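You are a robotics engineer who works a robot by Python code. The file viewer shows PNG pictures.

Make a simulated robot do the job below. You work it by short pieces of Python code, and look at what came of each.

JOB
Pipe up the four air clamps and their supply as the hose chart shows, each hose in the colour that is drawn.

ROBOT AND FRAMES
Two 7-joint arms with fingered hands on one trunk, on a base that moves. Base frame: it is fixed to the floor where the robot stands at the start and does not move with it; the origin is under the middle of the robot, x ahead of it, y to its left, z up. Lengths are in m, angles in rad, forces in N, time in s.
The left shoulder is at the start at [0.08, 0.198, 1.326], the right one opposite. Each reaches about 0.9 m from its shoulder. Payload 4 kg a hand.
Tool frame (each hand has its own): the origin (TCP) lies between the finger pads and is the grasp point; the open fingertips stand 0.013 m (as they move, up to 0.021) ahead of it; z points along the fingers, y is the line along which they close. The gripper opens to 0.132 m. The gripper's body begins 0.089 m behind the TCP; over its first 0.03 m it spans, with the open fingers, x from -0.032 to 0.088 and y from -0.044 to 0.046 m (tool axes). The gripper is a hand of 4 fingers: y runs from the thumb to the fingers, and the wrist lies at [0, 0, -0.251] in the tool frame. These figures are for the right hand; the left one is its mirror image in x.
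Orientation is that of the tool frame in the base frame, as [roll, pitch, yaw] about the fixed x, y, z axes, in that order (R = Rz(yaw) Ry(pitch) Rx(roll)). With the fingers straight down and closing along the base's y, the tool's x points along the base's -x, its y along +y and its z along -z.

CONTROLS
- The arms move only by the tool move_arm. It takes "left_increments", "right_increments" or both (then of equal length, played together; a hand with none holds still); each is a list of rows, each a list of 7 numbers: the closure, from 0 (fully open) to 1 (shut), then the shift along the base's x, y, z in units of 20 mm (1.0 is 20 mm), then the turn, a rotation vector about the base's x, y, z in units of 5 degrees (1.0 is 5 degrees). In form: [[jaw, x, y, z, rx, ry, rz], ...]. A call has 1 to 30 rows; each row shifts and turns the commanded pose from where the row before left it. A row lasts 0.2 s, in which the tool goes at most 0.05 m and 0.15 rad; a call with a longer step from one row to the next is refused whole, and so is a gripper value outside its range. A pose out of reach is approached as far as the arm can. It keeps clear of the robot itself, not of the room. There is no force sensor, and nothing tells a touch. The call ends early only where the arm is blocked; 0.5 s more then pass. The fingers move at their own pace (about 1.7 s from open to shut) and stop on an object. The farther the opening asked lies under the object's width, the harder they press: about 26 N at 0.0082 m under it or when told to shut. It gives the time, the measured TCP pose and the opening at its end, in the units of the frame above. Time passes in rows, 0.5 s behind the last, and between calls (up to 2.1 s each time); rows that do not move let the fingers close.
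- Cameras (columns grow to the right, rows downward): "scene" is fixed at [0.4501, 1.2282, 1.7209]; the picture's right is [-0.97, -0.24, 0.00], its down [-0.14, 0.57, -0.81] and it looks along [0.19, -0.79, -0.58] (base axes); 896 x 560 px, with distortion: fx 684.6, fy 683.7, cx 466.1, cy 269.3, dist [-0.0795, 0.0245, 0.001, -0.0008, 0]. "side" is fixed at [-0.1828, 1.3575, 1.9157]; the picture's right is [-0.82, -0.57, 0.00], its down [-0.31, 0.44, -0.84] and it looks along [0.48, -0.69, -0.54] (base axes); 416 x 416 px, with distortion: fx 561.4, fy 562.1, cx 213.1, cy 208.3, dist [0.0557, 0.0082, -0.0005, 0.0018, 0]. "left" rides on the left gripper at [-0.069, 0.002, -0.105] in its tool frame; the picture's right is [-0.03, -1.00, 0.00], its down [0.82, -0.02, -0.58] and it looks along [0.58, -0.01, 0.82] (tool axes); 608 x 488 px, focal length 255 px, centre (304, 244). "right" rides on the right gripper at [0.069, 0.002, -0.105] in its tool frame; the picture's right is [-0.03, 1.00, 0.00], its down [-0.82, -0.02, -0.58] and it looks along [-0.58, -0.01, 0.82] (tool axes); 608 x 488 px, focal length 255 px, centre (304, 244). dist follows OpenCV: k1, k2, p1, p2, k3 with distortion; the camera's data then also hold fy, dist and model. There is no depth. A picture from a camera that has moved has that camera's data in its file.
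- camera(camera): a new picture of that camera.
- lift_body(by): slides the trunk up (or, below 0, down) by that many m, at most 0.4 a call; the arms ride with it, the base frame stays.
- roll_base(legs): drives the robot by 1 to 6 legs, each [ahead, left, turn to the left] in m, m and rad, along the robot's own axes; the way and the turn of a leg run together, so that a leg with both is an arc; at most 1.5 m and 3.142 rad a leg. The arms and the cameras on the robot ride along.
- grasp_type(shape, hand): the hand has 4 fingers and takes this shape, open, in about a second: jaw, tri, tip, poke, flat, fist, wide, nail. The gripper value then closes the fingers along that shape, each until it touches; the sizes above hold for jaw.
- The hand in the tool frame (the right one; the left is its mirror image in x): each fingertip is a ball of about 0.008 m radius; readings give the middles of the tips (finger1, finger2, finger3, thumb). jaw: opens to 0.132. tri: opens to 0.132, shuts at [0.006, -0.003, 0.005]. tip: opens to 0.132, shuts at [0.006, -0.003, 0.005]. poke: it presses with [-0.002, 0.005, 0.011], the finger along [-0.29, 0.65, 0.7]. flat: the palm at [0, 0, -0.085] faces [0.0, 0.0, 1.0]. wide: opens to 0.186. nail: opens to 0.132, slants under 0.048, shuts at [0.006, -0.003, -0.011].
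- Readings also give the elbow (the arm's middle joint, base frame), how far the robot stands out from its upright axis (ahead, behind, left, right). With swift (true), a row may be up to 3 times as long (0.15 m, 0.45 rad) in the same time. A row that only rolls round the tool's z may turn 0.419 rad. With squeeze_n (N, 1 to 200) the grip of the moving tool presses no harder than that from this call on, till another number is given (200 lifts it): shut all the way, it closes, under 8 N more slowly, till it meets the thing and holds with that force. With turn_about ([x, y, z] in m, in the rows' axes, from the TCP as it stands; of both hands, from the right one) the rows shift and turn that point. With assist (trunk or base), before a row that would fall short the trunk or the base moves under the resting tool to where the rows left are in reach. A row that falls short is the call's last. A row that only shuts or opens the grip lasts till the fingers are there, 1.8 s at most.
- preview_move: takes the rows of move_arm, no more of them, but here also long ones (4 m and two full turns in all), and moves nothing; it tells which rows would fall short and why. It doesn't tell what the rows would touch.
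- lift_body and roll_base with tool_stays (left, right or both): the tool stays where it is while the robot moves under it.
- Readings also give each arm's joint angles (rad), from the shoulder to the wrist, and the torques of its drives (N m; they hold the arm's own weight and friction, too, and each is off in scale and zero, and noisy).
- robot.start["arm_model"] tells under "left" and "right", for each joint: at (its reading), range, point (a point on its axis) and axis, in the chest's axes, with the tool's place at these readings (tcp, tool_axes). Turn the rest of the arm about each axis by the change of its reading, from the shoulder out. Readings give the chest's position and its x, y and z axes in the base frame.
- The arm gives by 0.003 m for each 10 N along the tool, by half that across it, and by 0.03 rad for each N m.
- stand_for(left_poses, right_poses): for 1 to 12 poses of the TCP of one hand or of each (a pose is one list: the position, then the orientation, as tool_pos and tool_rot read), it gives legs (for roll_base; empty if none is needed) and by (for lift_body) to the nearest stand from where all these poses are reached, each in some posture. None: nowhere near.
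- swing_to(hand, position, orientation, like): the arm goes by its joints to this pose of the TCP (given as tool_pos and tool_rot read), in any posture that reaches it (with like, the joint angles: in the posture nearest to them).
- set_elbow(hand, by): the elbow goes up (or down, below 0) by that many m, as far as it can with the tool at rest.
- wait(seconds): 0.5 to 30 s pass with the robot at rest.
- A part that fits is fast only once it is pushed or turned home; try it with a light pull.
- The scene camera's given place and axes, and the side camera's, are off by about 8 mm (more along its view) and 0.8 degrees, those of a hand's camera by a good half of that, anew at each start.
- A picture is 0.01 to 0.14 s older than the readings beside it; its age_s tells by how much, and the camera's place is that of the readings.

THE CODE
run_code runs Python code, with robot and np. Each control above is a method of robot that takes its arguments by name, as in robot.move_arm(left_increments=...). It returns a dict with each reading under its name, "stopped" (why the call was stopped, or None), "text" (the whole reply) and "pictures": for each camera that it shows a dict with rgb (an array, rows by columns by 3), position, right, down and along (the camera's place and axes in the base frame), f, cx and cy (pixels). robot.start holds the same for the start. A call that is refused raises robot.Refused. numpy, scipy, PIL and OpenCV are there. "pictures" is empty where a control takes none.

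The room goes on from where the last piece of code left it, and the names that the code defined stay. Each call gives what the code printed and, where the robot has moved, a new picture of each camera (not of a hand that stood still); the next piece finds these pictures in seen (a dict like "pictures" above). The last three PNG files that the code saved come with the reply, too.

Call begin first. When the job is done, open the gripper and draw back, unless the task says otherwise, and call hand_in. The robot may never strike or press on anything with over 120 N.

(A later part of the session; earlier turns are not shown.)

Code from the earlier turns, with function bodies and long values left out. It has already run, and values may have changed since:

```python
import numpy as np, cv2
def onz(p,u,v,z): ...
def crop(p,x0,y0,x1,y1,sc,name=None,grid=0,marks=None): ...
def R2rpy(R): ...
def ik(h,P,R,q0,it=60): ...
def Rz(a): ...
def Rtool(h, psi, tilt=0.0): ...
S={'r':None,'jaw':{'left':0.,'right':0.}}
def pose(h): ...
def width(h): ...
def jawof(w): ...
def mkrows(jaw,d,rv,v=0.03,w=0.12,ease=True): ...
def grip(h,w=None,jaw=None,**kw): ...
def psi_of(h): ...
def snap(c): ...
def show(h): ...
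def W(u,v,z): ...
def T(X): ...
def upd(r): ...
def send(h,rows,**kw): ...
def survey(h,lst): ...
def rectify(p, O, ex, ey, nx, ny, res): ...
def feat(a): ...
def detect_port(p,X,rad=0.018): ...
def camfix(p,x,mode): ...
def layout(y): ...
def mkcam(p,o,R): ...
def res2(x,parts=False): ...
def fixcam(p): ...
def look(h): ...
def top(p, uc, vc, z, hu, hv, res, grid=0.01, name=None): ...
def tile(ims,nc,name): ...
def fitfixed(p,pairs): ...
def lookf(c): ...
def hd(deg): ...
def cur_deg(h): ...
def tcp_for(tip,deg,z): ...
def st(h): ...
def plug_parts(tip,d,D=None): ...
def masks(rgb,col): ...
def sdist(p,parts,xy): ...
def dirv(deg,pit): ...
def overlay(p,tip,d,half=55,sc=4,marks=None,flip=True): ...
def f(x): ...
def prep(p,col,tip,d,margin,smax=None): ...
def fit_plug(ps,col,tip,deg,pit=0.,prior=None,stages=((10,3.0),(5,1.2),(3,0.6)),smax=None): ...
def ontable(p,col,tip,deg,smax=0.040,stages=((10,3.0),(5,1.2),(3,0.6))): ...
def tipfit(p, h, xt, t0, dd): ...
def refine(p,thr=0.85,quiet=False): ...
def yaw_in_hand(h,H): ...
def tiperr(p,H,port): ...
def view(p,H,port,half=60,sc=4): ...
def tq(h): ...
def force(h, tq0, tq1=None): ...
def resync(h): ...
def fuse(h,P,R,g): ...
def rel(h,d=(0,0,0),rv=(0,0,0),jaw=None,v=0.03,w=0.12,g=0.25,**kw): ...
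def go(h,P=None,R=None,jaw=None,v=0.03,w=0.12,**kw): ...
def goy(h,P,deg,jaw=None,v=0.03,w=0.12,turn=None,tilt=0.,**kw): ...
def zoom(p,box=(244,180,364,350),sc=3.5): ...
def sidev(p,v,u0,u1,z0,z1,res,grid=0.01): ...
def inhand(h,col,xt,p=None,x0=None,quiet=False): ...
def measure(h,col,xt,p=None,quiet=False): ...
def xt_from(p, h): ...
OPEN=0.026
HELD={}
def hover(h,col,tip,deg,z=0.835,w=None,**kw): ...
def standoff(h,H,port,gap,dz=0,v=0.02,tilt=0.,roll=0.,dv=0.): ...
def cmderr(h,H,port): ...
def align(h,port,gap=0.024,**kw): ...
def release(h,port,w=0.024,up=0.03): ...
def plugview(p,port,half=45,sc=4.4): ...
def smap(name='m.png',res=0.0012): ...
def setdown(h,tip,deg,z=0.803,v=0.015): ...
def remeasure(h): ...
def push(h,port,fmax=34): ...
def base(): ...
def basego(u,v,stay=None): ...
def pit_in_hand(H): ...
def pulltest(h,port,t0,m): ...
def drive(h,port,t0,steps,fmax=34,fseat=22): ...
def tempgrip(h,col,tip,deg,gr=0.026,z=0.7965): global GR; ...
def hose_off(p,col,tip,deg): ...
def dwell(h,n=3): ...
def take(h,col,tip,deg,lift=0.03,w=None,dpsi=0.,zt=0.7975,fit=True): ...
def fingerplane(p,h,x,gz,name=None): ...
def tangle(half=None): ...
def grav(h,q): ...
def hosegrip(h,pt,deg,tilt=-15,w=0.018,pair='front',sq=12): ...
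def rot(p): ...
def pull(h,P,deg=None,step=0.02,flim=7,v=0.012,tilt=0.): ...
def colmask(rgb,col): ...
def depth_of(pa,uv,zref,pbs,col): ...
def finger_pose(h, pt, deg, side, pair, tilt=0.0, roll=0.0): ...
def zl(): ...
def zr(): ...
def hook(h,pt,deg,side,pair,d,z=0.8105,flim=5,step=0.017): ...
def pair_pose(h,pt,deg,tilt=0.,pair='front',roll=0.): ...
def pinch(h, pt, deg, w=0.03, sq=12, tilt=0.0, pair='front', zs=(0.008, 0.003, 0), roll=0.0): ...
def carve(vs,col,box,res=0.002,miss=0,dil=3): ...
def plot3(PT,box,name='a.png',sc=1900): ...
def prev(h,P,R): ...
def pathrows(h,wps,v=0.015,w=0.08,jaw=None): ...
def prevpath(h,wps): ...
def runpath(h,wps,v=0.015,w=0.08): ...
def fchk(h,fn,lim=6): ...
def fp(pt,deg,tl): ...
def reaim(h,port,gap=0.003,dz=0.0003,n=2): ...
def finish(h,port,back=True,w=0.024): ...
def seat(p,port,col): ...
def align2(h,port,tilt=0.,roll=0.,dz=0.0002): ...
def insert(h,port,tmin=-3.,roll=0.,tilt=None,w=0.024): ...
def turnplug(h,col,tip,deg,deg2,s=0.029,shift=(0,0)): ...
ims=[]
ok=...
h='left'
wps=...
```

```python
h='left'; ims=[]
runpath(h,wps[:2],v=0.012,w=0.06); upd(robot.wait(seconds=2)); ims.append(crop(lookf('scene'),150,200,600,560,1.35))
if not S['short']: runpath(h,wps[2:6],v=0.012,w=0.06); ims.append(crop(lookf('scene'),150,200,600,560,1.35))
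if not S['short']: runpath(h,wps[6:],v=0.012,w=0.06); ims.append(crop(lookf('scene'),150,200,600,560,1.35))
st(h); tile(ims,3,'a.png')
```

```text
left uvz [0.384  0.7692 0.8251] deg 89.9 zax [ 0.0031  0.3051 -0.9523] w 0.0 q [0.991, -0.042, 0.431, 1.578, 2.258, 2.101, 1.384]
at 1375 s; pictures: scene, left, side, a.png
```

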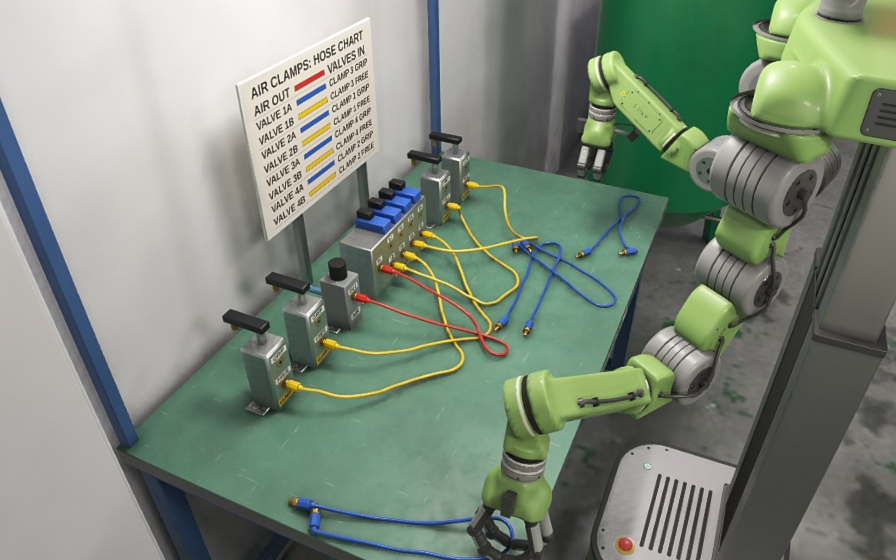

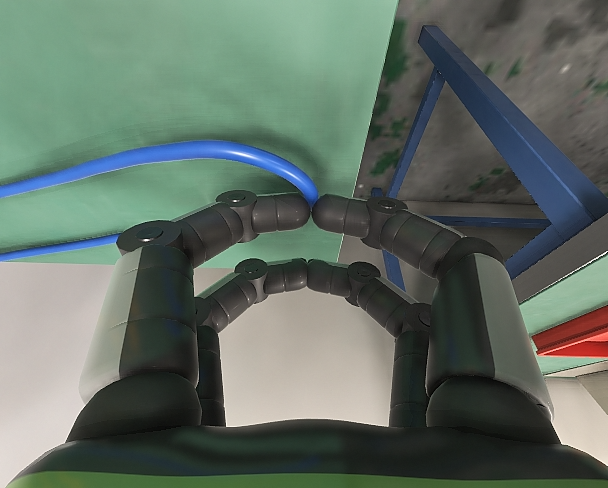

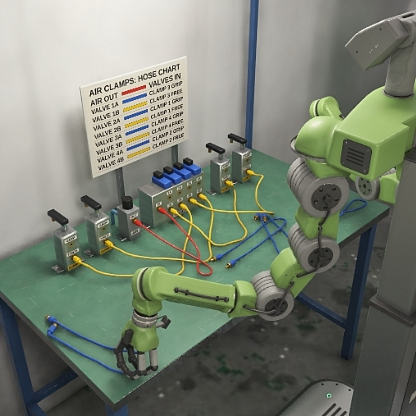

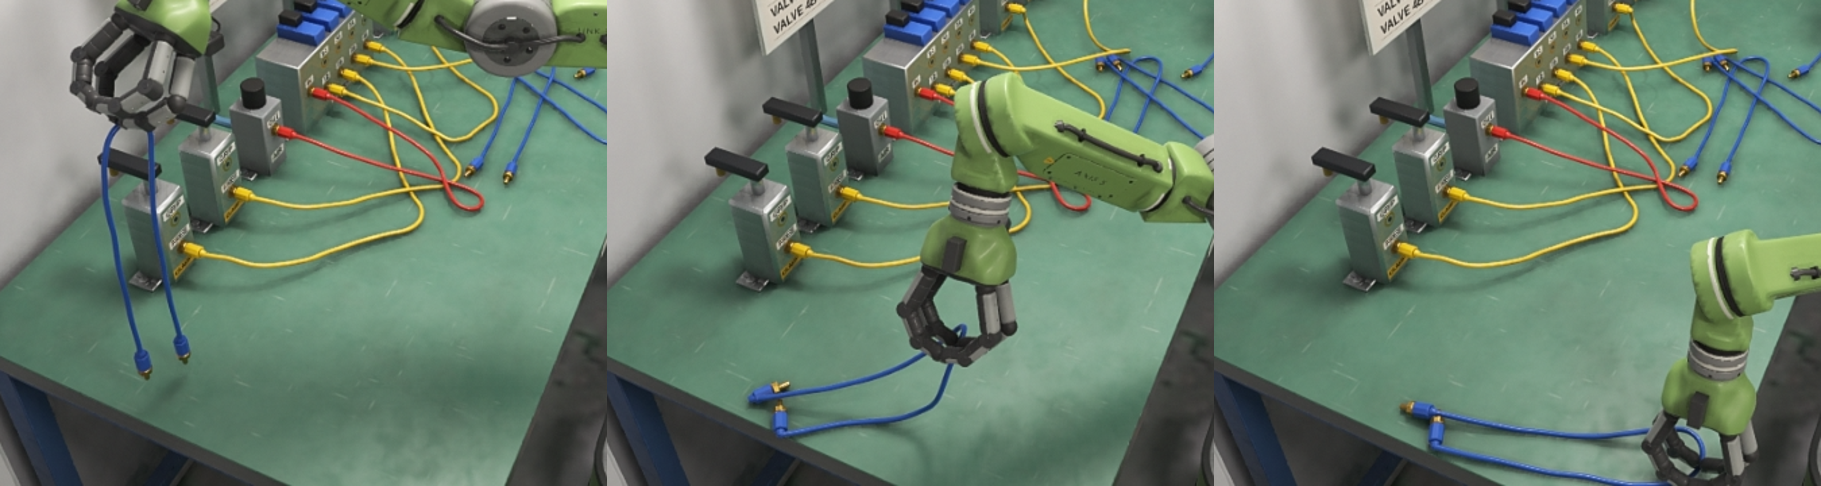

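```python
h='left'
runpath(h,[((0.385,0.68,0.825),100,18),((0.385,0.58,0.825),112,18)],v=0.012,w=0.06); st(h); dwell(h,2)
smap()
```

```text
left uvz [0.3855 0.5803 0.8255] deg 111.9 zax [-0.1165  0.2809 -0.9526] w 0.0 q [0.527, -0.41, 0.517, 1.887, 1.829, 2.501, 1.885]
at 1380 s; pictures: scene, left, side, m.png
```

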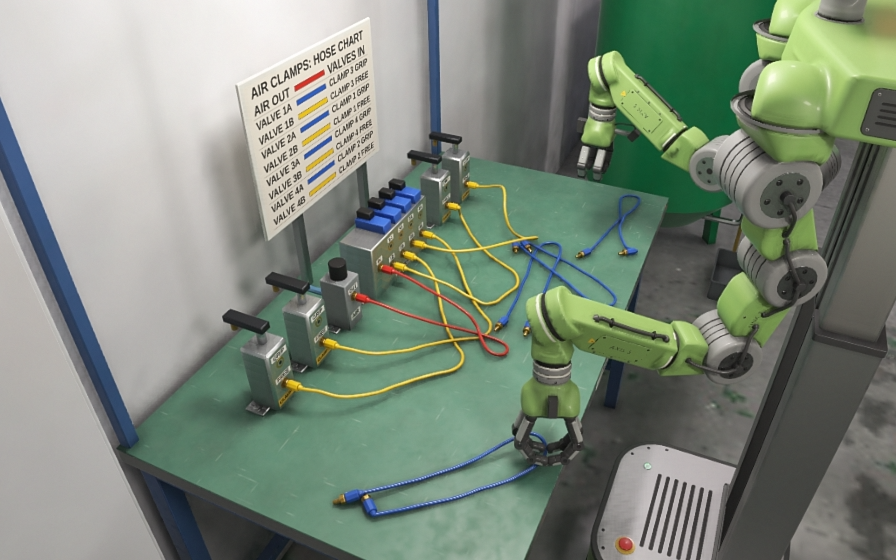

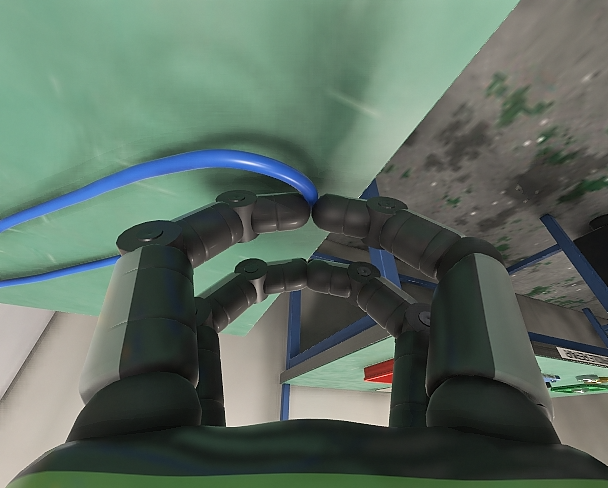

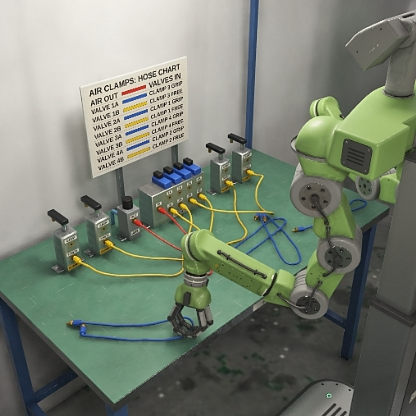

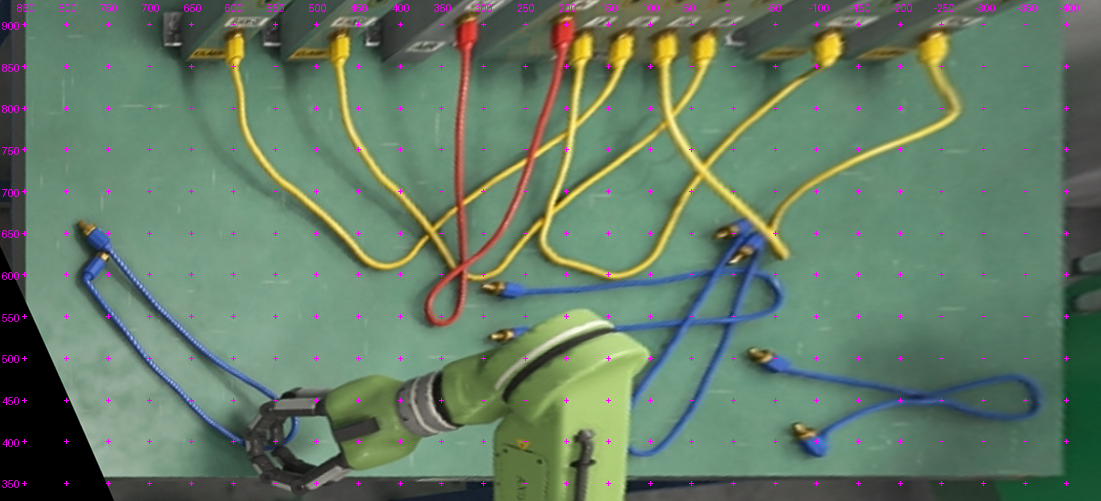

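```python
h='left'
goy(h,W(0.39,0.58,0.812),112,tilt=12,v=0.008); grip(h,0.03); rel(h,(0,0,0.07),v=0.015)
basego(0.06,0.35)
goy(h,W(0.53,0.70,0.90),40,jaw=0.); dwell(h,2); pa=look(h)
top(pa,0.57,0.72,0.805,0.12,0.14,0.0003,0.01,'a.png')
```

```text
base [0.057 0.353 0.004] chest z 1.3025
at 1389 s; pictures: scene, right, left, side, a.png
```

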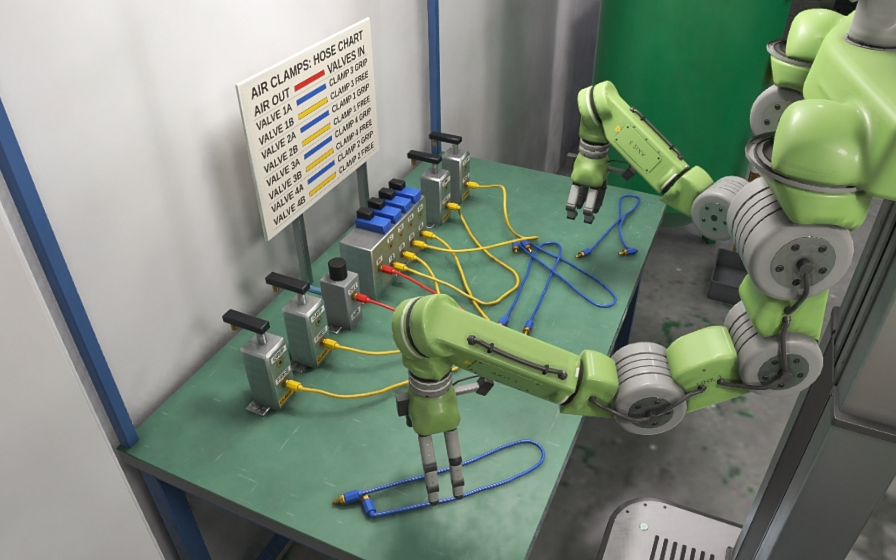

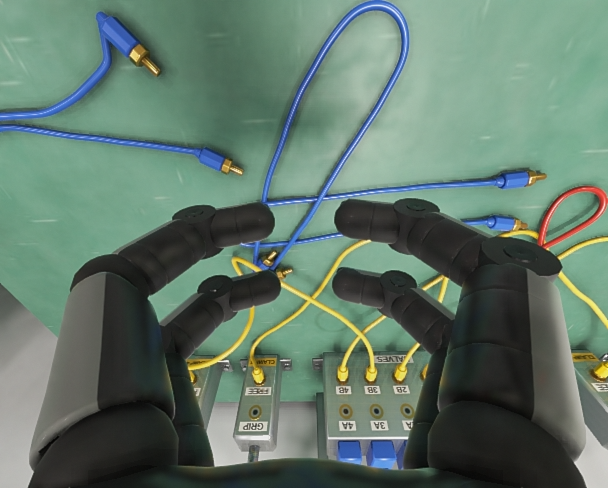

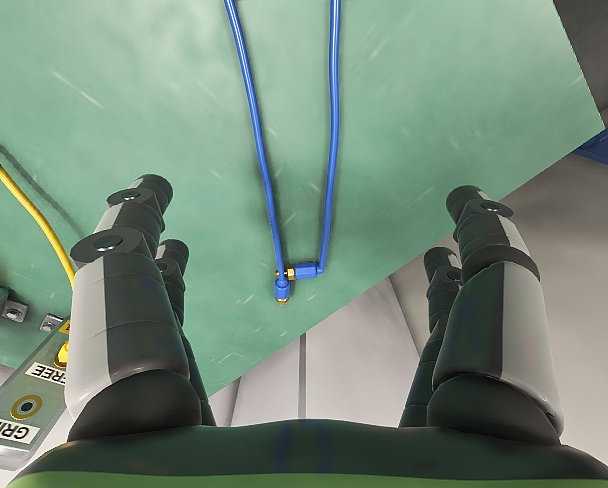

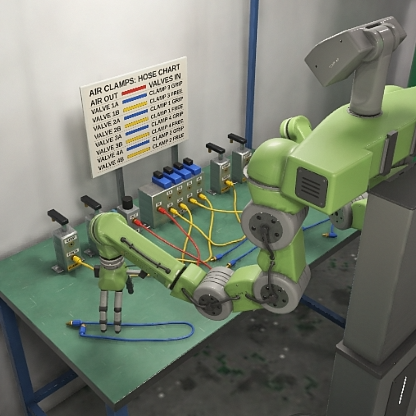

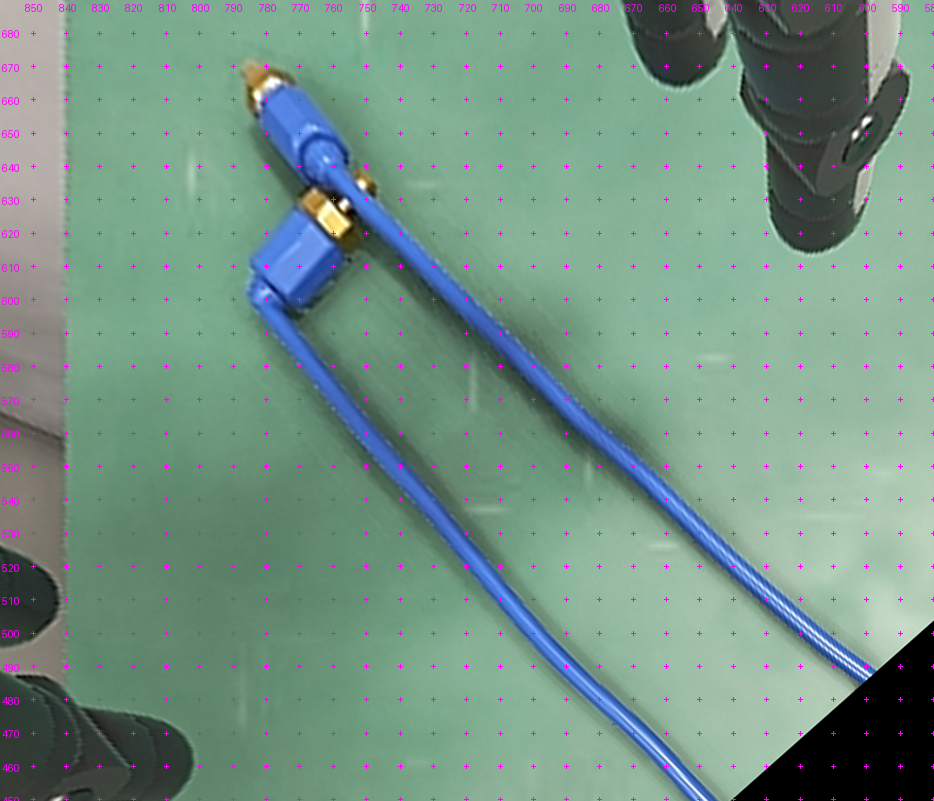

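```python
h='left'
ok=pinch(h,(0.556,0.7465,0.8055),40,w=0.02,tilt=0,pair='front',zs=(0.008,0.003,0))
if ok:
    rel(h,(0,0,0.006),g=0); goy(h,W(0.475,0.715,0.806),58,v=0.008,w=0.05); dwell(h,2)
grip(h,0.03); rel(h,(0,0,0.06),v=0.015)
goy(h,W(0.53,0.69,0.90),40,jaw=0.); dwell(h,2); pa=look(h)
top(pa,0.55,0.70,0.805,0.13,0.15,0.0003,0.01,'a.png')
```

```text
dz 0 F [ 0.2 -0.3 -4.8] gaps rear/front [0.0168 0.0179]
at 1405 s; pictures: scene, left, side, a.png
```

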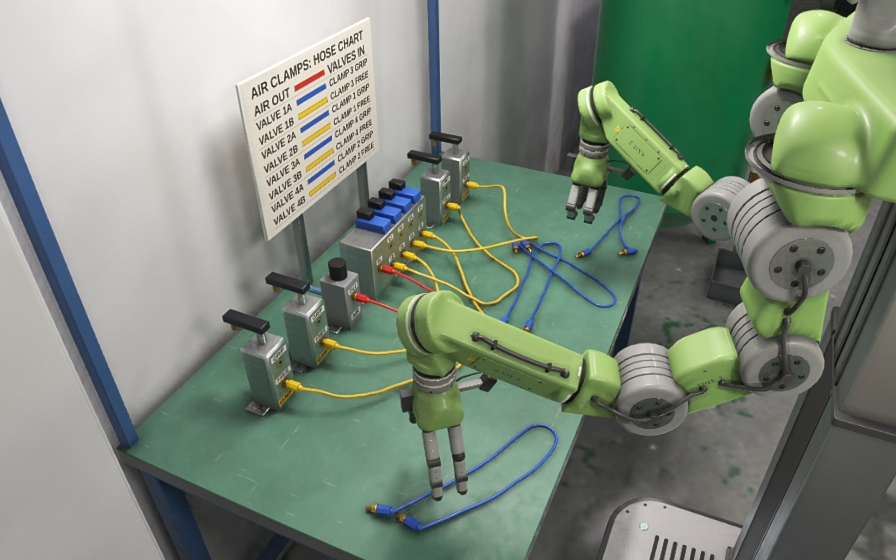

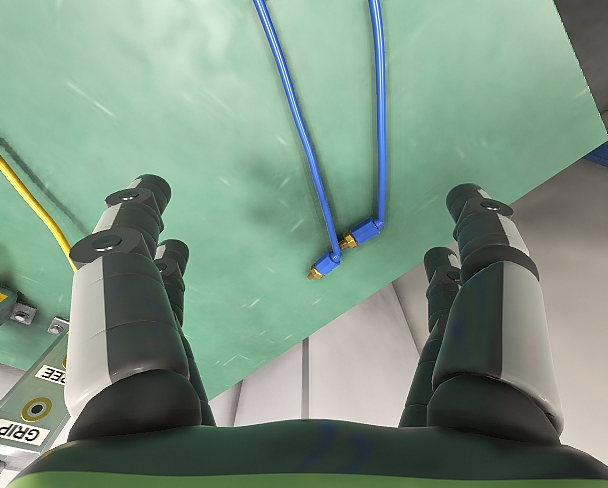

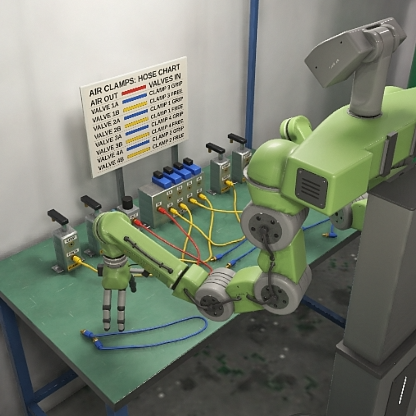

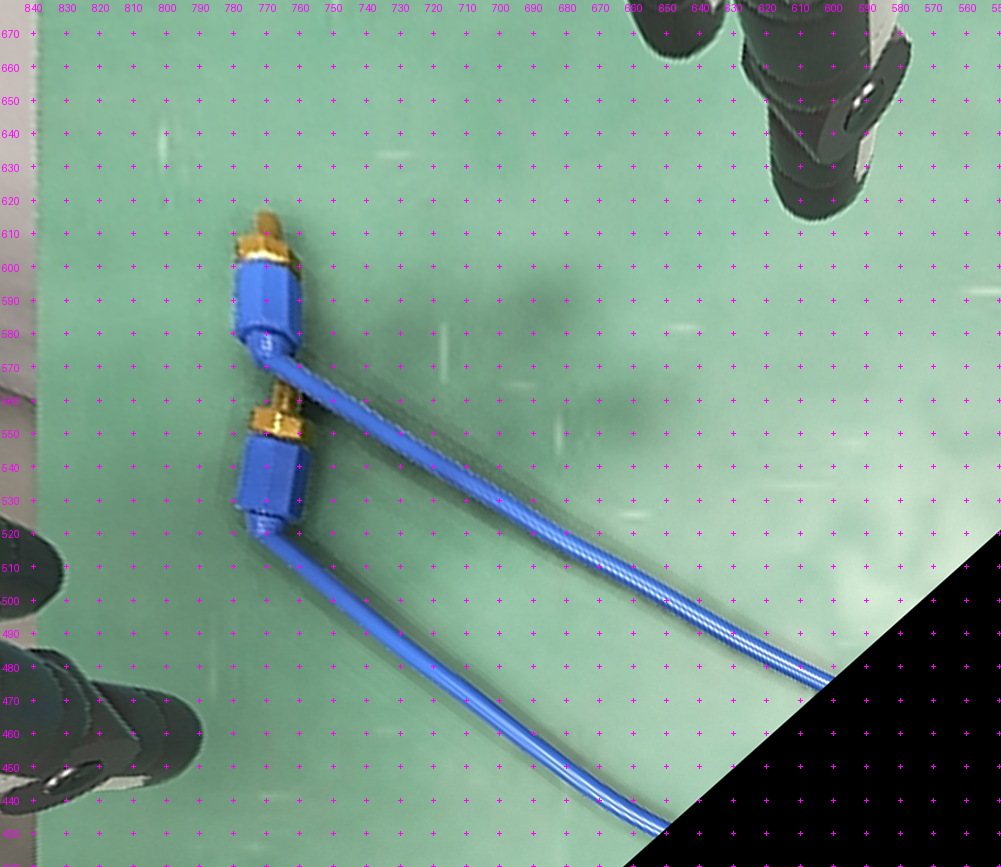

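```python
def turnplug(h,col,tip,deg,deg2,s=0.029,shift=(0,0),pair='front',fit=True,lift=0.003):
    o=None
    if fit:
        tip,deg,o=hover(h,col,tip,deg,z=0.838)
        if S['e']>0.33 or S['short']: print('turnplug: not sure'); return None,[o]
    J=W(tip[0],tip[1],0.808)-hd(deg)*0.048; tl=-16 if pair=='front' else 16
    pp=lambda dg,z,J=J: pair_pose(h,(*T(J+hd(dg)*(0.048-s))[:2],z),dg,tl,pair)
    go(h,*pp(deg,0.845),v=0.012,jaw=jawof(OPEN)); go(h,*pp(deg,0.826),v=0.01); t0=tq(h)
    for zz in (0.814,0.8105,0.809):
        go(h,*pp(deg,zz),g=0); F=force(h,t0)
        if F[2]<-4: break
    grip(h,jaw=1.0,squeeze_n=6); dwell(h,2); y=np.array(S['r'][h+'_fingertips'])[:,1]; print('z',zz,F.round(1),'gaps rear/front %.4f %.4f'%(y[0]-y[3],y[1]-y[2]))
    go(h,*pp(deg,zz+lift),g=0,v=0.008)
    da=(deg2-deg+180)%360-180; n=int(max(np.ceil(abs(da)/20),np.ceil(np.hypot(*shift)/0.03),1))
    for i in range(1,n+1): go(h,*pp(deg+da*i/n,zz+lift,J+W(shift[0],shift[1],0)*i/n),v=0.01,w=0.1,g=0)
    J2=J+W(shift[0],shift[1],0); go(h,*pp(deg2,zz,J2),g=0,v=0.008); grip(h,0.03); rel(h,(0,0,0.025),v=0.012)
    return T(J2+hd(deg2)*0.048)[:2],[i for i in (o,rot(look(h))) if i is not None]
h='left'
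tip2,ims=turnplug(h,'blue',(0.616,0.770),-2,42,shift=(0.065,-0.045),pair='rear',lift=0.006); tile(ims,2,'a.png'); print(tip2)
```

```text
plug [0.6144 0.7708 0.808 ] deg 9.0 e 0.22
z 0.809 [-0.7 -0.1  0.3] gaps rear/front 0.0278 0.0117
[0.6677 0.7503]
at 1420 s; pictures: scene, left, side, a.png
```

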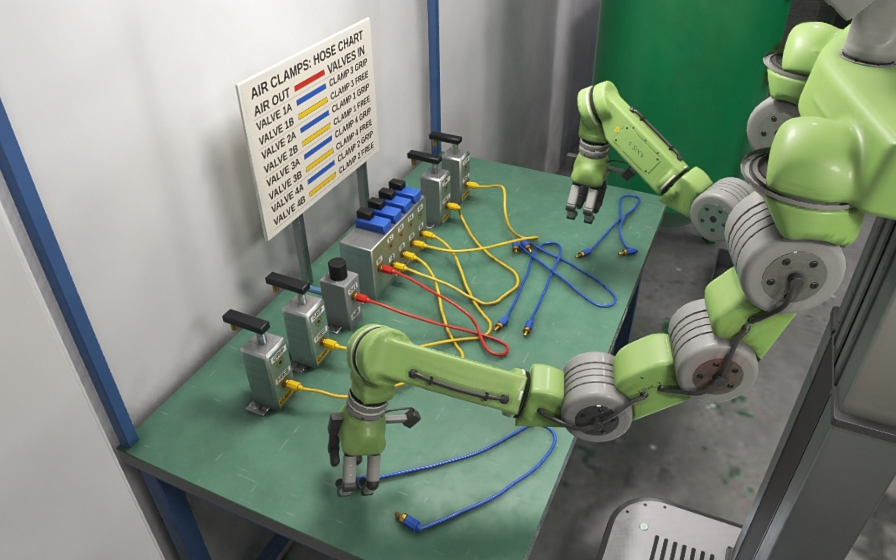

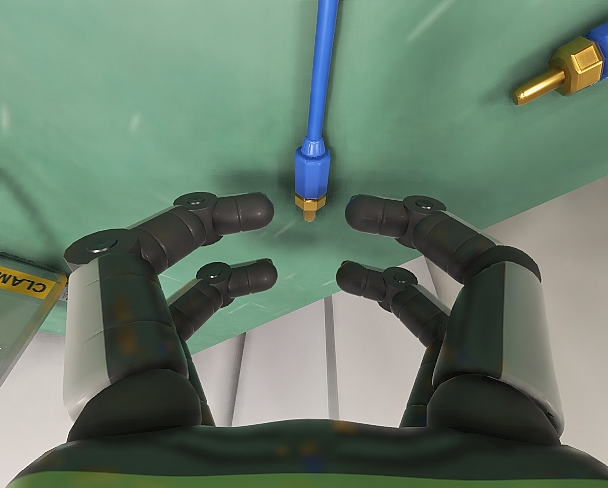

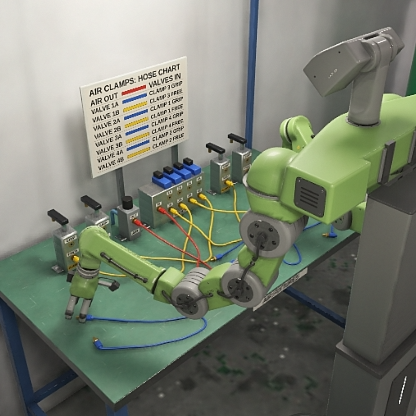

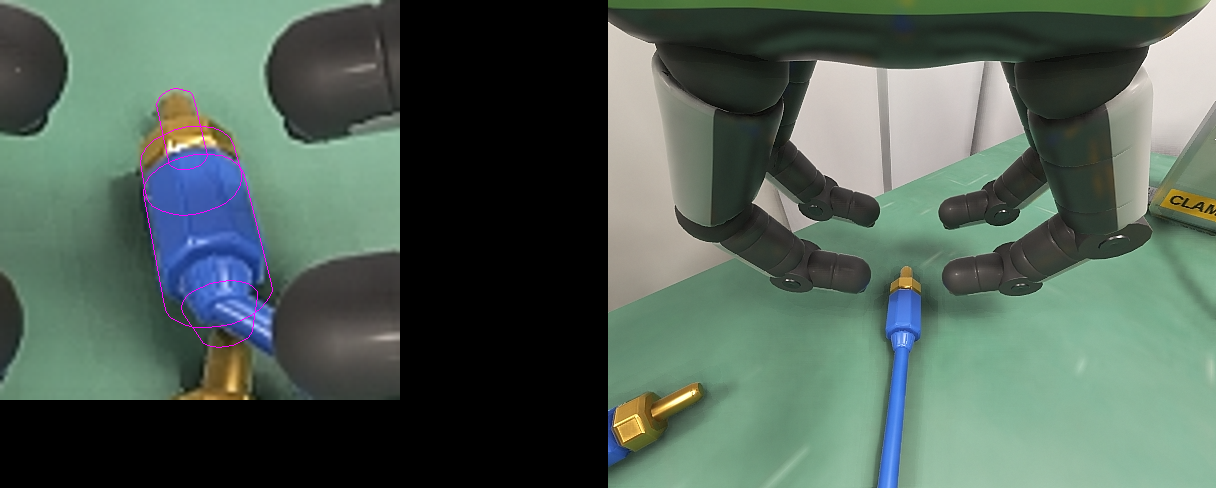

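```python
h='left'; GR=0.035
goy(h,tcp_for(tip2,43,0.835),43)
H,ims=take(h,'blue',tip2,43,lift=0.04,w=0.028)
if H is not None and S['fitok']:
    goy(h,W(0.62,0.62,0.955),15,v=0.015); ims.append(crop(lookf('scene'),250,200,650,560,1.1))
    basego(0.16,0.15)
    goy(h,W(0.70,0.22,0.95),-5,v=0.015)
    basego(0.22,0.13,stay='left')
    goy(h,W(0.71,0.186,0.895),0,v=0.015); dwell(h,2); st(h)
    o,p=remeasure(h); print(S['fitok']); ims.append(o)
tile(ims,3,'a.png')
```

```text
plug [0.6663 0.7517 0.808 ] deg 42.2 e 0.16
down: cmd z 0.7955 meas 0.7967 F [ 2.5 -0.2 -5.3] 
xt 0.0562
tip(tool) [ 55.   -0.5 -11.6] yaw -2.4 pit 1.3 e 0.21 0.08 
tips y [ 0.007   0.0123 -0.0142 -0.0099]
base [ 0.168  0.156 -0.001] chest z 1.3066
base [0.219 0.127 0.003] chest z 1.3056
left uvz [0.7106 0.1847 0.8949] deg -0.1 zax [ 0.003  -0.0016 -1.    ] w 0.0067 q [-0.33, -0.073, 0.955, 1.098, 2.073, 2.606, 0.829]
tip(tool) [ 55.   -0.4 -29.2] yaw -2.0 pit 26.5 e 0.47 0.55 BAD FIT
tips y [ 0.007   0.0123 -0.0142 -0.0099]
False
at 1448 s; pictures: scene, right, left, side, a.png
```

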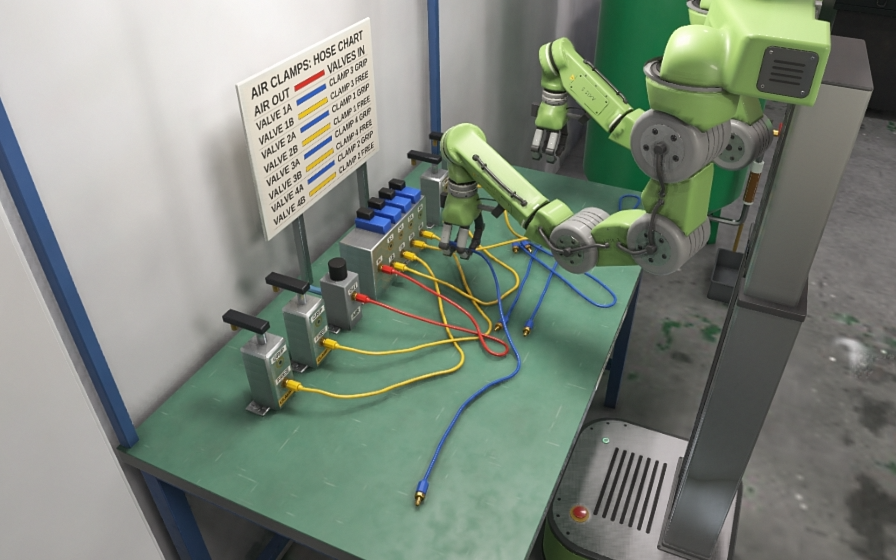

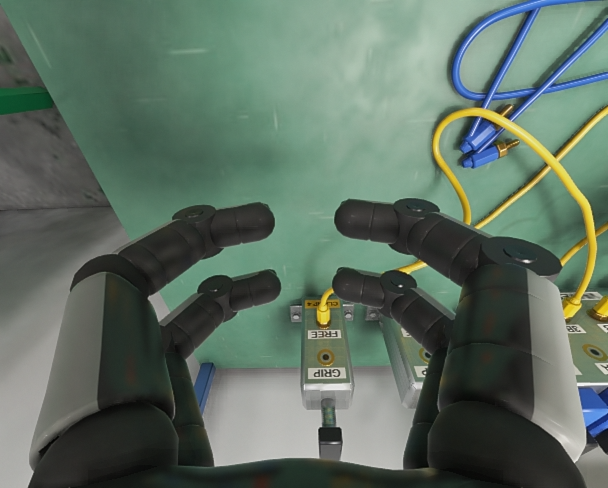

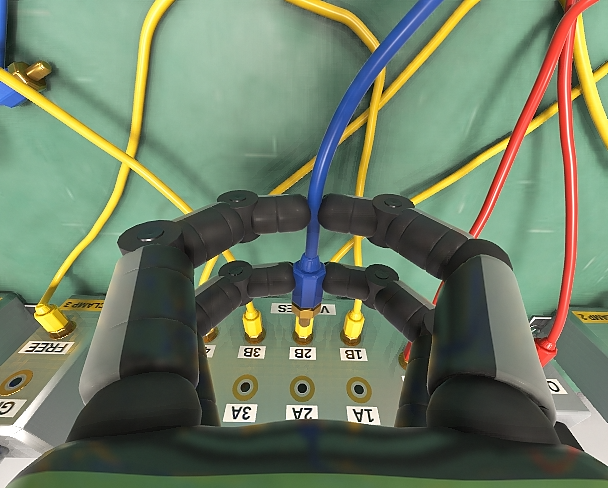

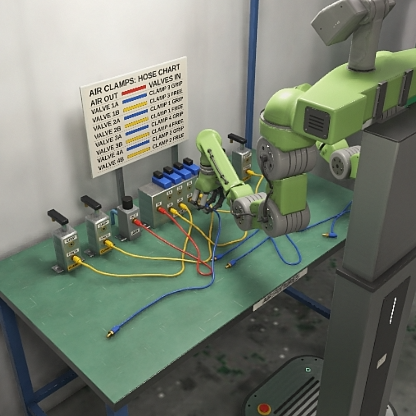

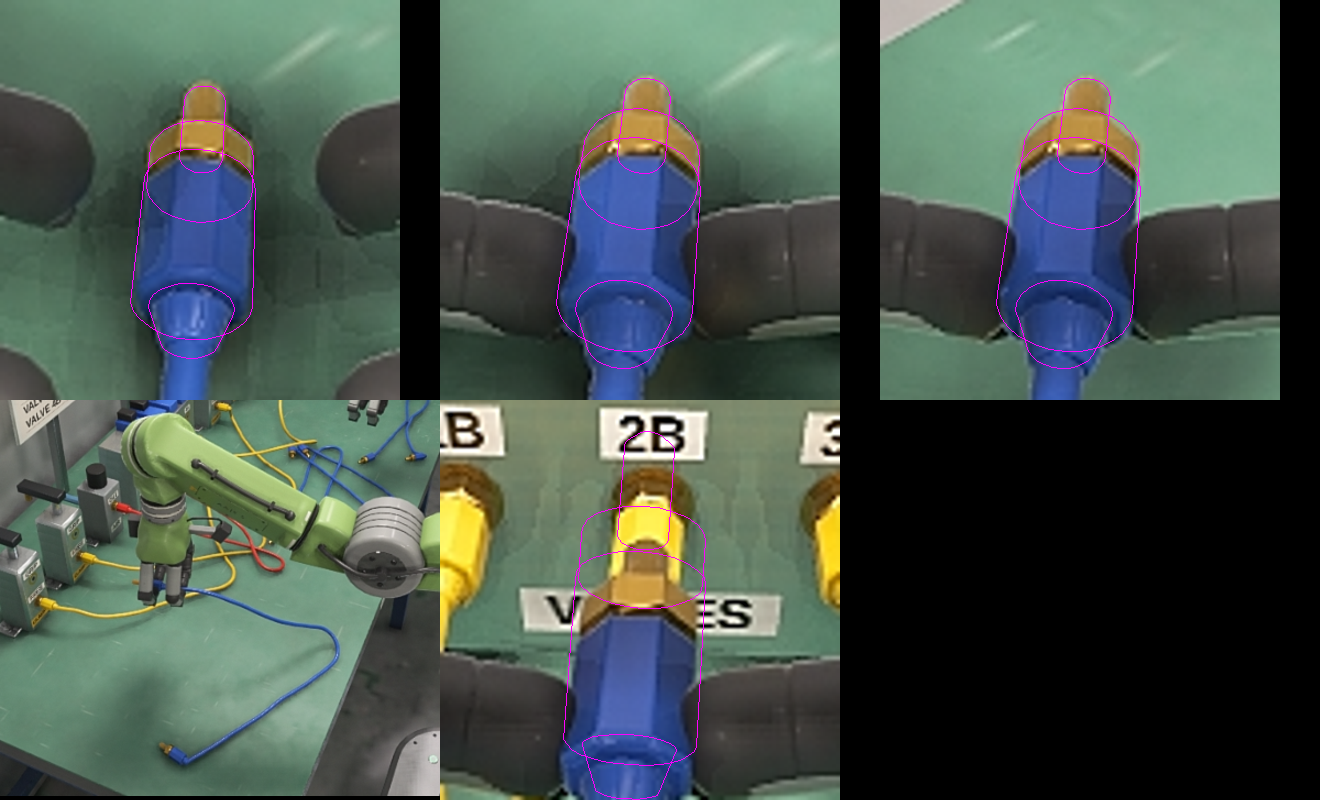

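```python
def insert(h,port,tmin=-3.,roll=0.,tilt=None,w=0.024,auto=True):
    H=HELD[h]['H']; tl=float(np.clip(pit_in_hand(H)-0.5,tmin,5)) if tilt is None else tilt
    print('tilt %.1f'%tl)
    o=align2(h,port,tilt=tl,roll=roll)
    if S['short']: return False,[]
    ok,ims=push(h,port); ims=[o]+ims; print(port,'OK' if ok else 'FAILED')
    if ok and auto: ims.append(finish(h,port,w=w))
    return ok,ims
h='left'
go(h,W(0.70,0.209,0.90),v=0.01); dwell(h,2)
o,p=remeasure(h); print(S['fitok']); ims=[]
if S['fitok']: ok,ims=insert(h,'2A')
tile([o]+ims,5,'a.png')
```

```text
tip(tool) [ 55.   -0.6 -11.6] yaw -2.5 pit 1.3 e 0.28 0.10 
tips y [ 0.007   0.0123 -0.0142 -0.0099]
True
tilt -1.8
err [-20.8   0.2  -0.3]; err [-9.5 -0.7 -0.4]; err [-5.5 -0.5  0.1]; 
2/1.2:-1(0,2) 5/4.5:1(-0,3) 8/5.5:6(-1,1) 11/9.5:8(-1,1) 14/9.6:12(-1,0) 16/10.6:15(-2,-1) 18/11.9:20(-1,-1) 20/14.9:17(-3,-0) SNAP 22/15.1:19(-2,-1)
pull: cmd 10.6 depth 14.1 F [-10.3  -0.1   4.3]
2A OK
at 1468 s; pictures: scene, left, side, a.png
```

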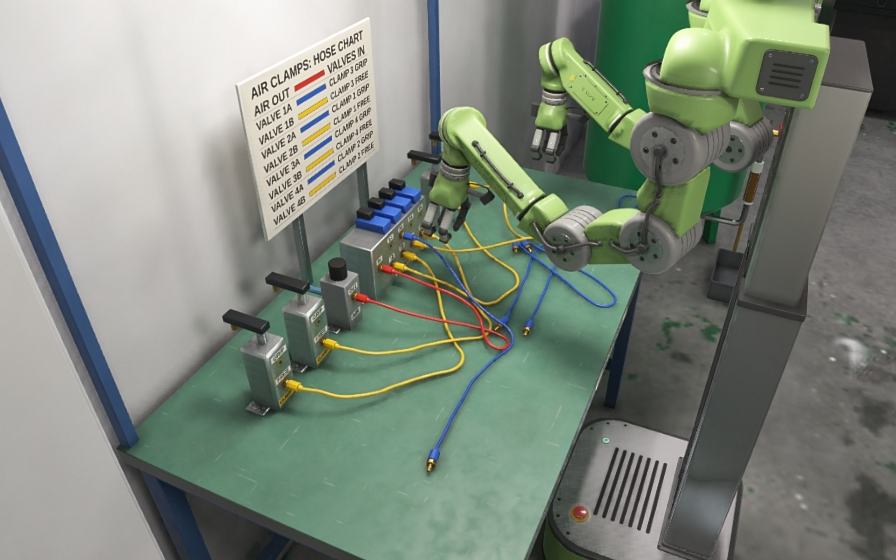

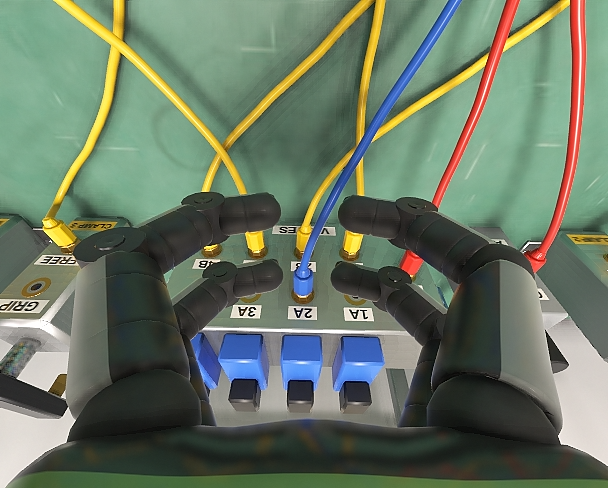

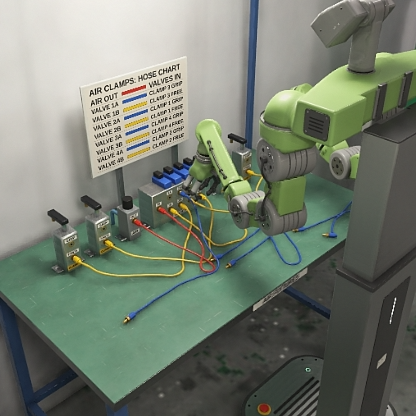

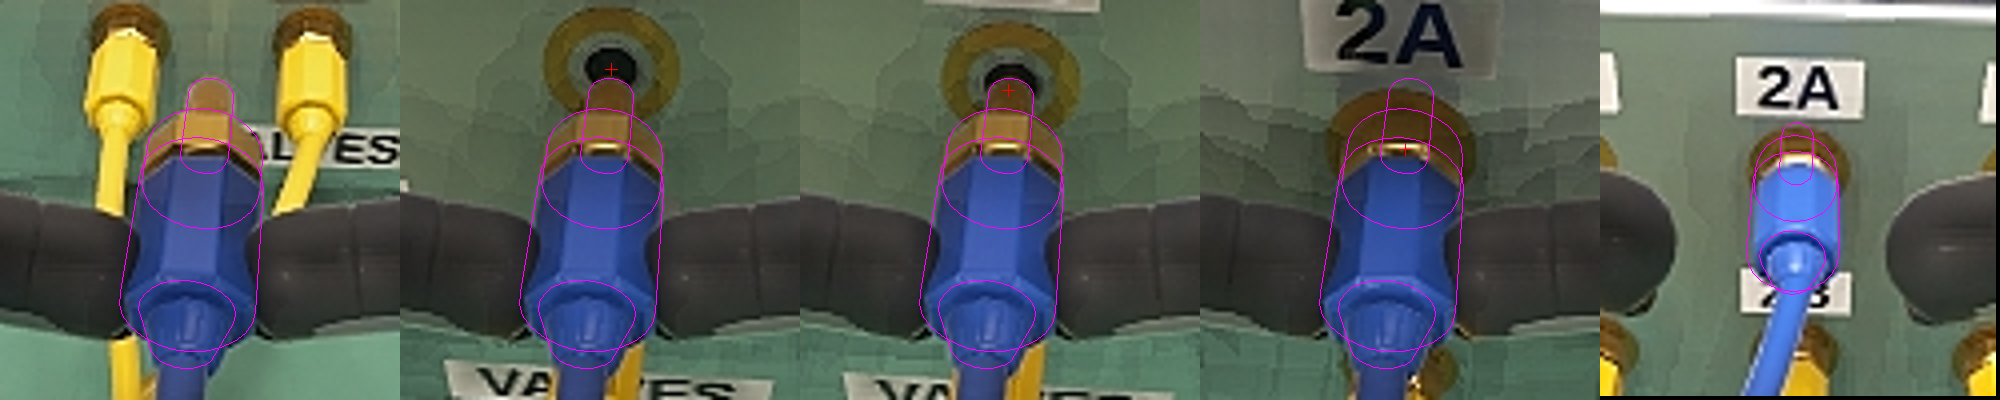

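```python
h='left'; GR=0.035
ps=lookf('scene'); a=T(onz(ps,429.5,471,0.808)); b=T(onz(ps,437,449,0.808)); dg0=np.degrees(np.arctan2(*(a-b)[1::-1])); print(a,dg0)
goy(h,W(0.69,0.25,0.955),10)
basego(0.05,0.28)
tip,dg,o=hover(h,'blue',a[:2],dg0,z=0.84); st(h)
H,ims=take(h,'blue',tip,dg,lift=0.04,w=0.028)
tile([o]+ims,4,'a.png')
```

```text
[0.5528 0.6696 0.808 ] 100.54897468954172
base [0.052 0.28  0.004] chest z 1.3092
plug [0.5566 0.669  0.808 ] deg 99.4 e 0.15
left uvz [0.5625 0.6171 0.8404] deg 100.4 zax [ 0.0021 -0.0027 -1.    ] w 0.0253 q [0.305, 0.244, 0.26, 1.431, 2.154, 2.508, 2.028]
plug [0.5553 0.6682 0.808 ] deg 99.8 e 0.18
down: cmd z 0.7935 meas 0.7969 F [ 1.9 -0.3 -7.1] 
xt 0.0558
tip(tool) [ 55.   -0.6 -11.3] yaw -1.2 pit 0.8 e 0.18 0.09 
tips y [ 0.0072  0.0134 -0.0128 -0.0094]
at 1485 s; pictures: scene, right, left, side, a.png
```

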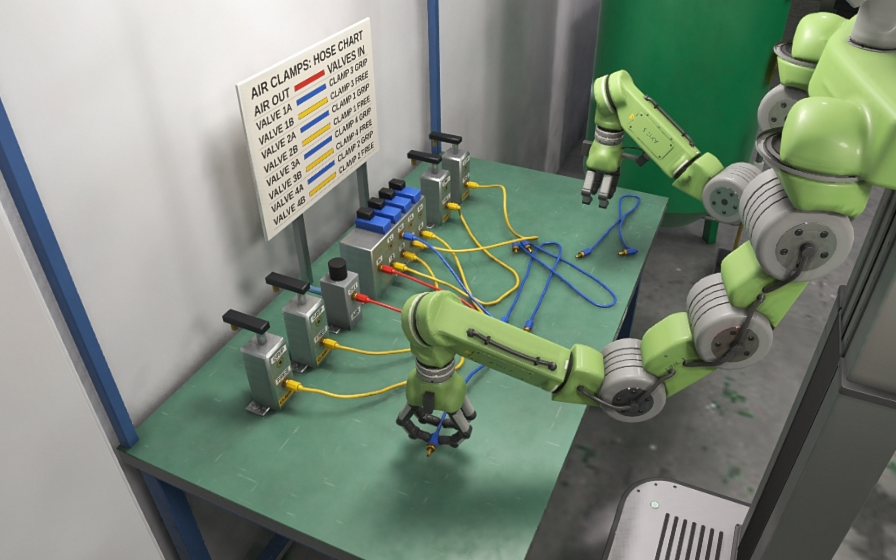

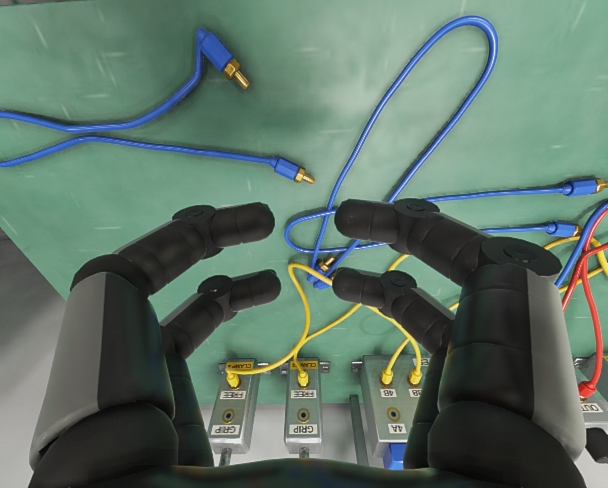

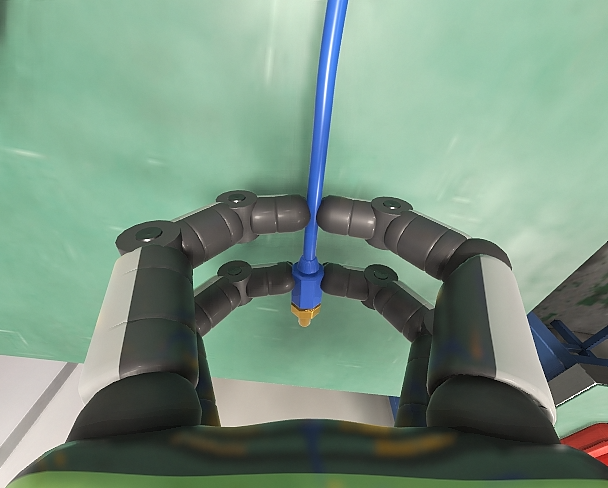

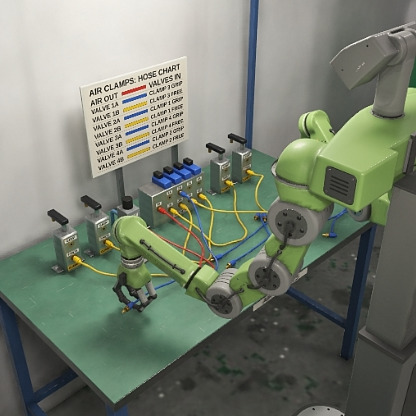

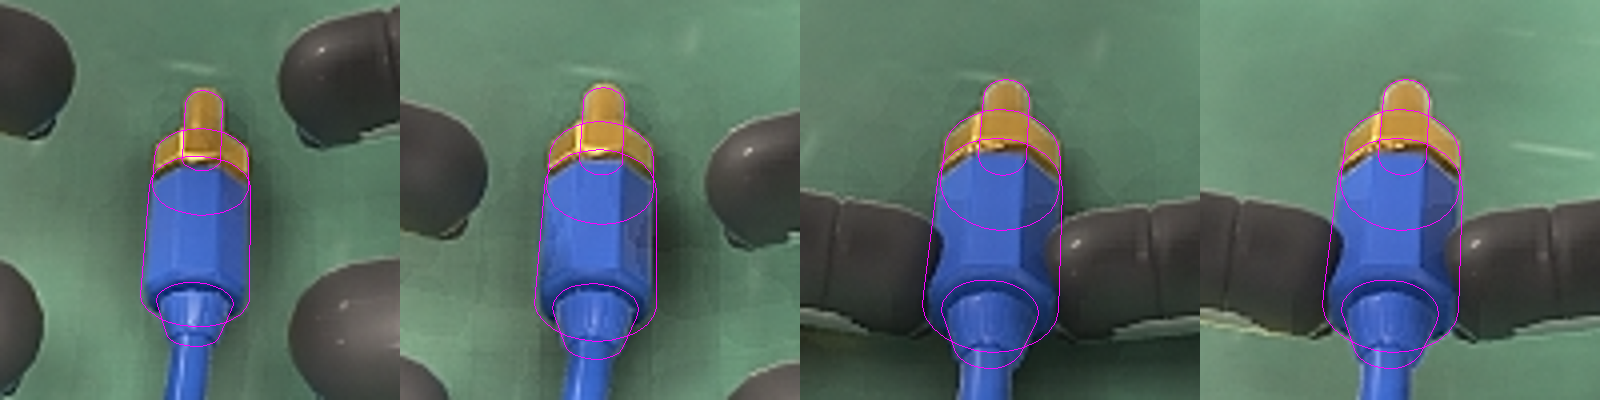

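```python
goy('right',W(0.55,0.08,0.95),60,jaw=0.)
h='left'
goy(h,W(0.58,0.58,0.95),70,v=0.015); ims=[rot(look('right'))]
goy(h,W(0.66,0.58,0.955),20,v=0.015); ims.append(rot(look('right')))
goy('right',W(0.48,0.02,0.96),45)
basego(0.21,0.30,stay='left')
ok=pull(h,W(0.70,0.62,0.90),0,step=0.02,flim=7); dwell(h,2); st(h); ims.append(rot(look('right')))
o,p=remeasure(h); print(S['fitok']); ims.append(o)
tile(ims,2,'a.png')
```

```text
base [0.207 0.299 0.   ] chest z 1.3105
forces [2.4 1.3 2.2 0.5]
left uvz [0.7008 0.6207 0.8999] deg 0.2 zax [-0.001   0.0046 -1.    ] w 0.0061 q [0.279, -0.119, 1.038, 1.037, 2.112, 2.555, 0.267]
tip(tool) [ 55.   -5.3 -24.8] yaw 6.9 pit 20.6 e 0.42 0.29 BAD FIT
tips y [ 0.0074  0.0134 -0.0128 -0.0095]
False
at 1506 s; pictures: scene, right, left, side, a.png
```

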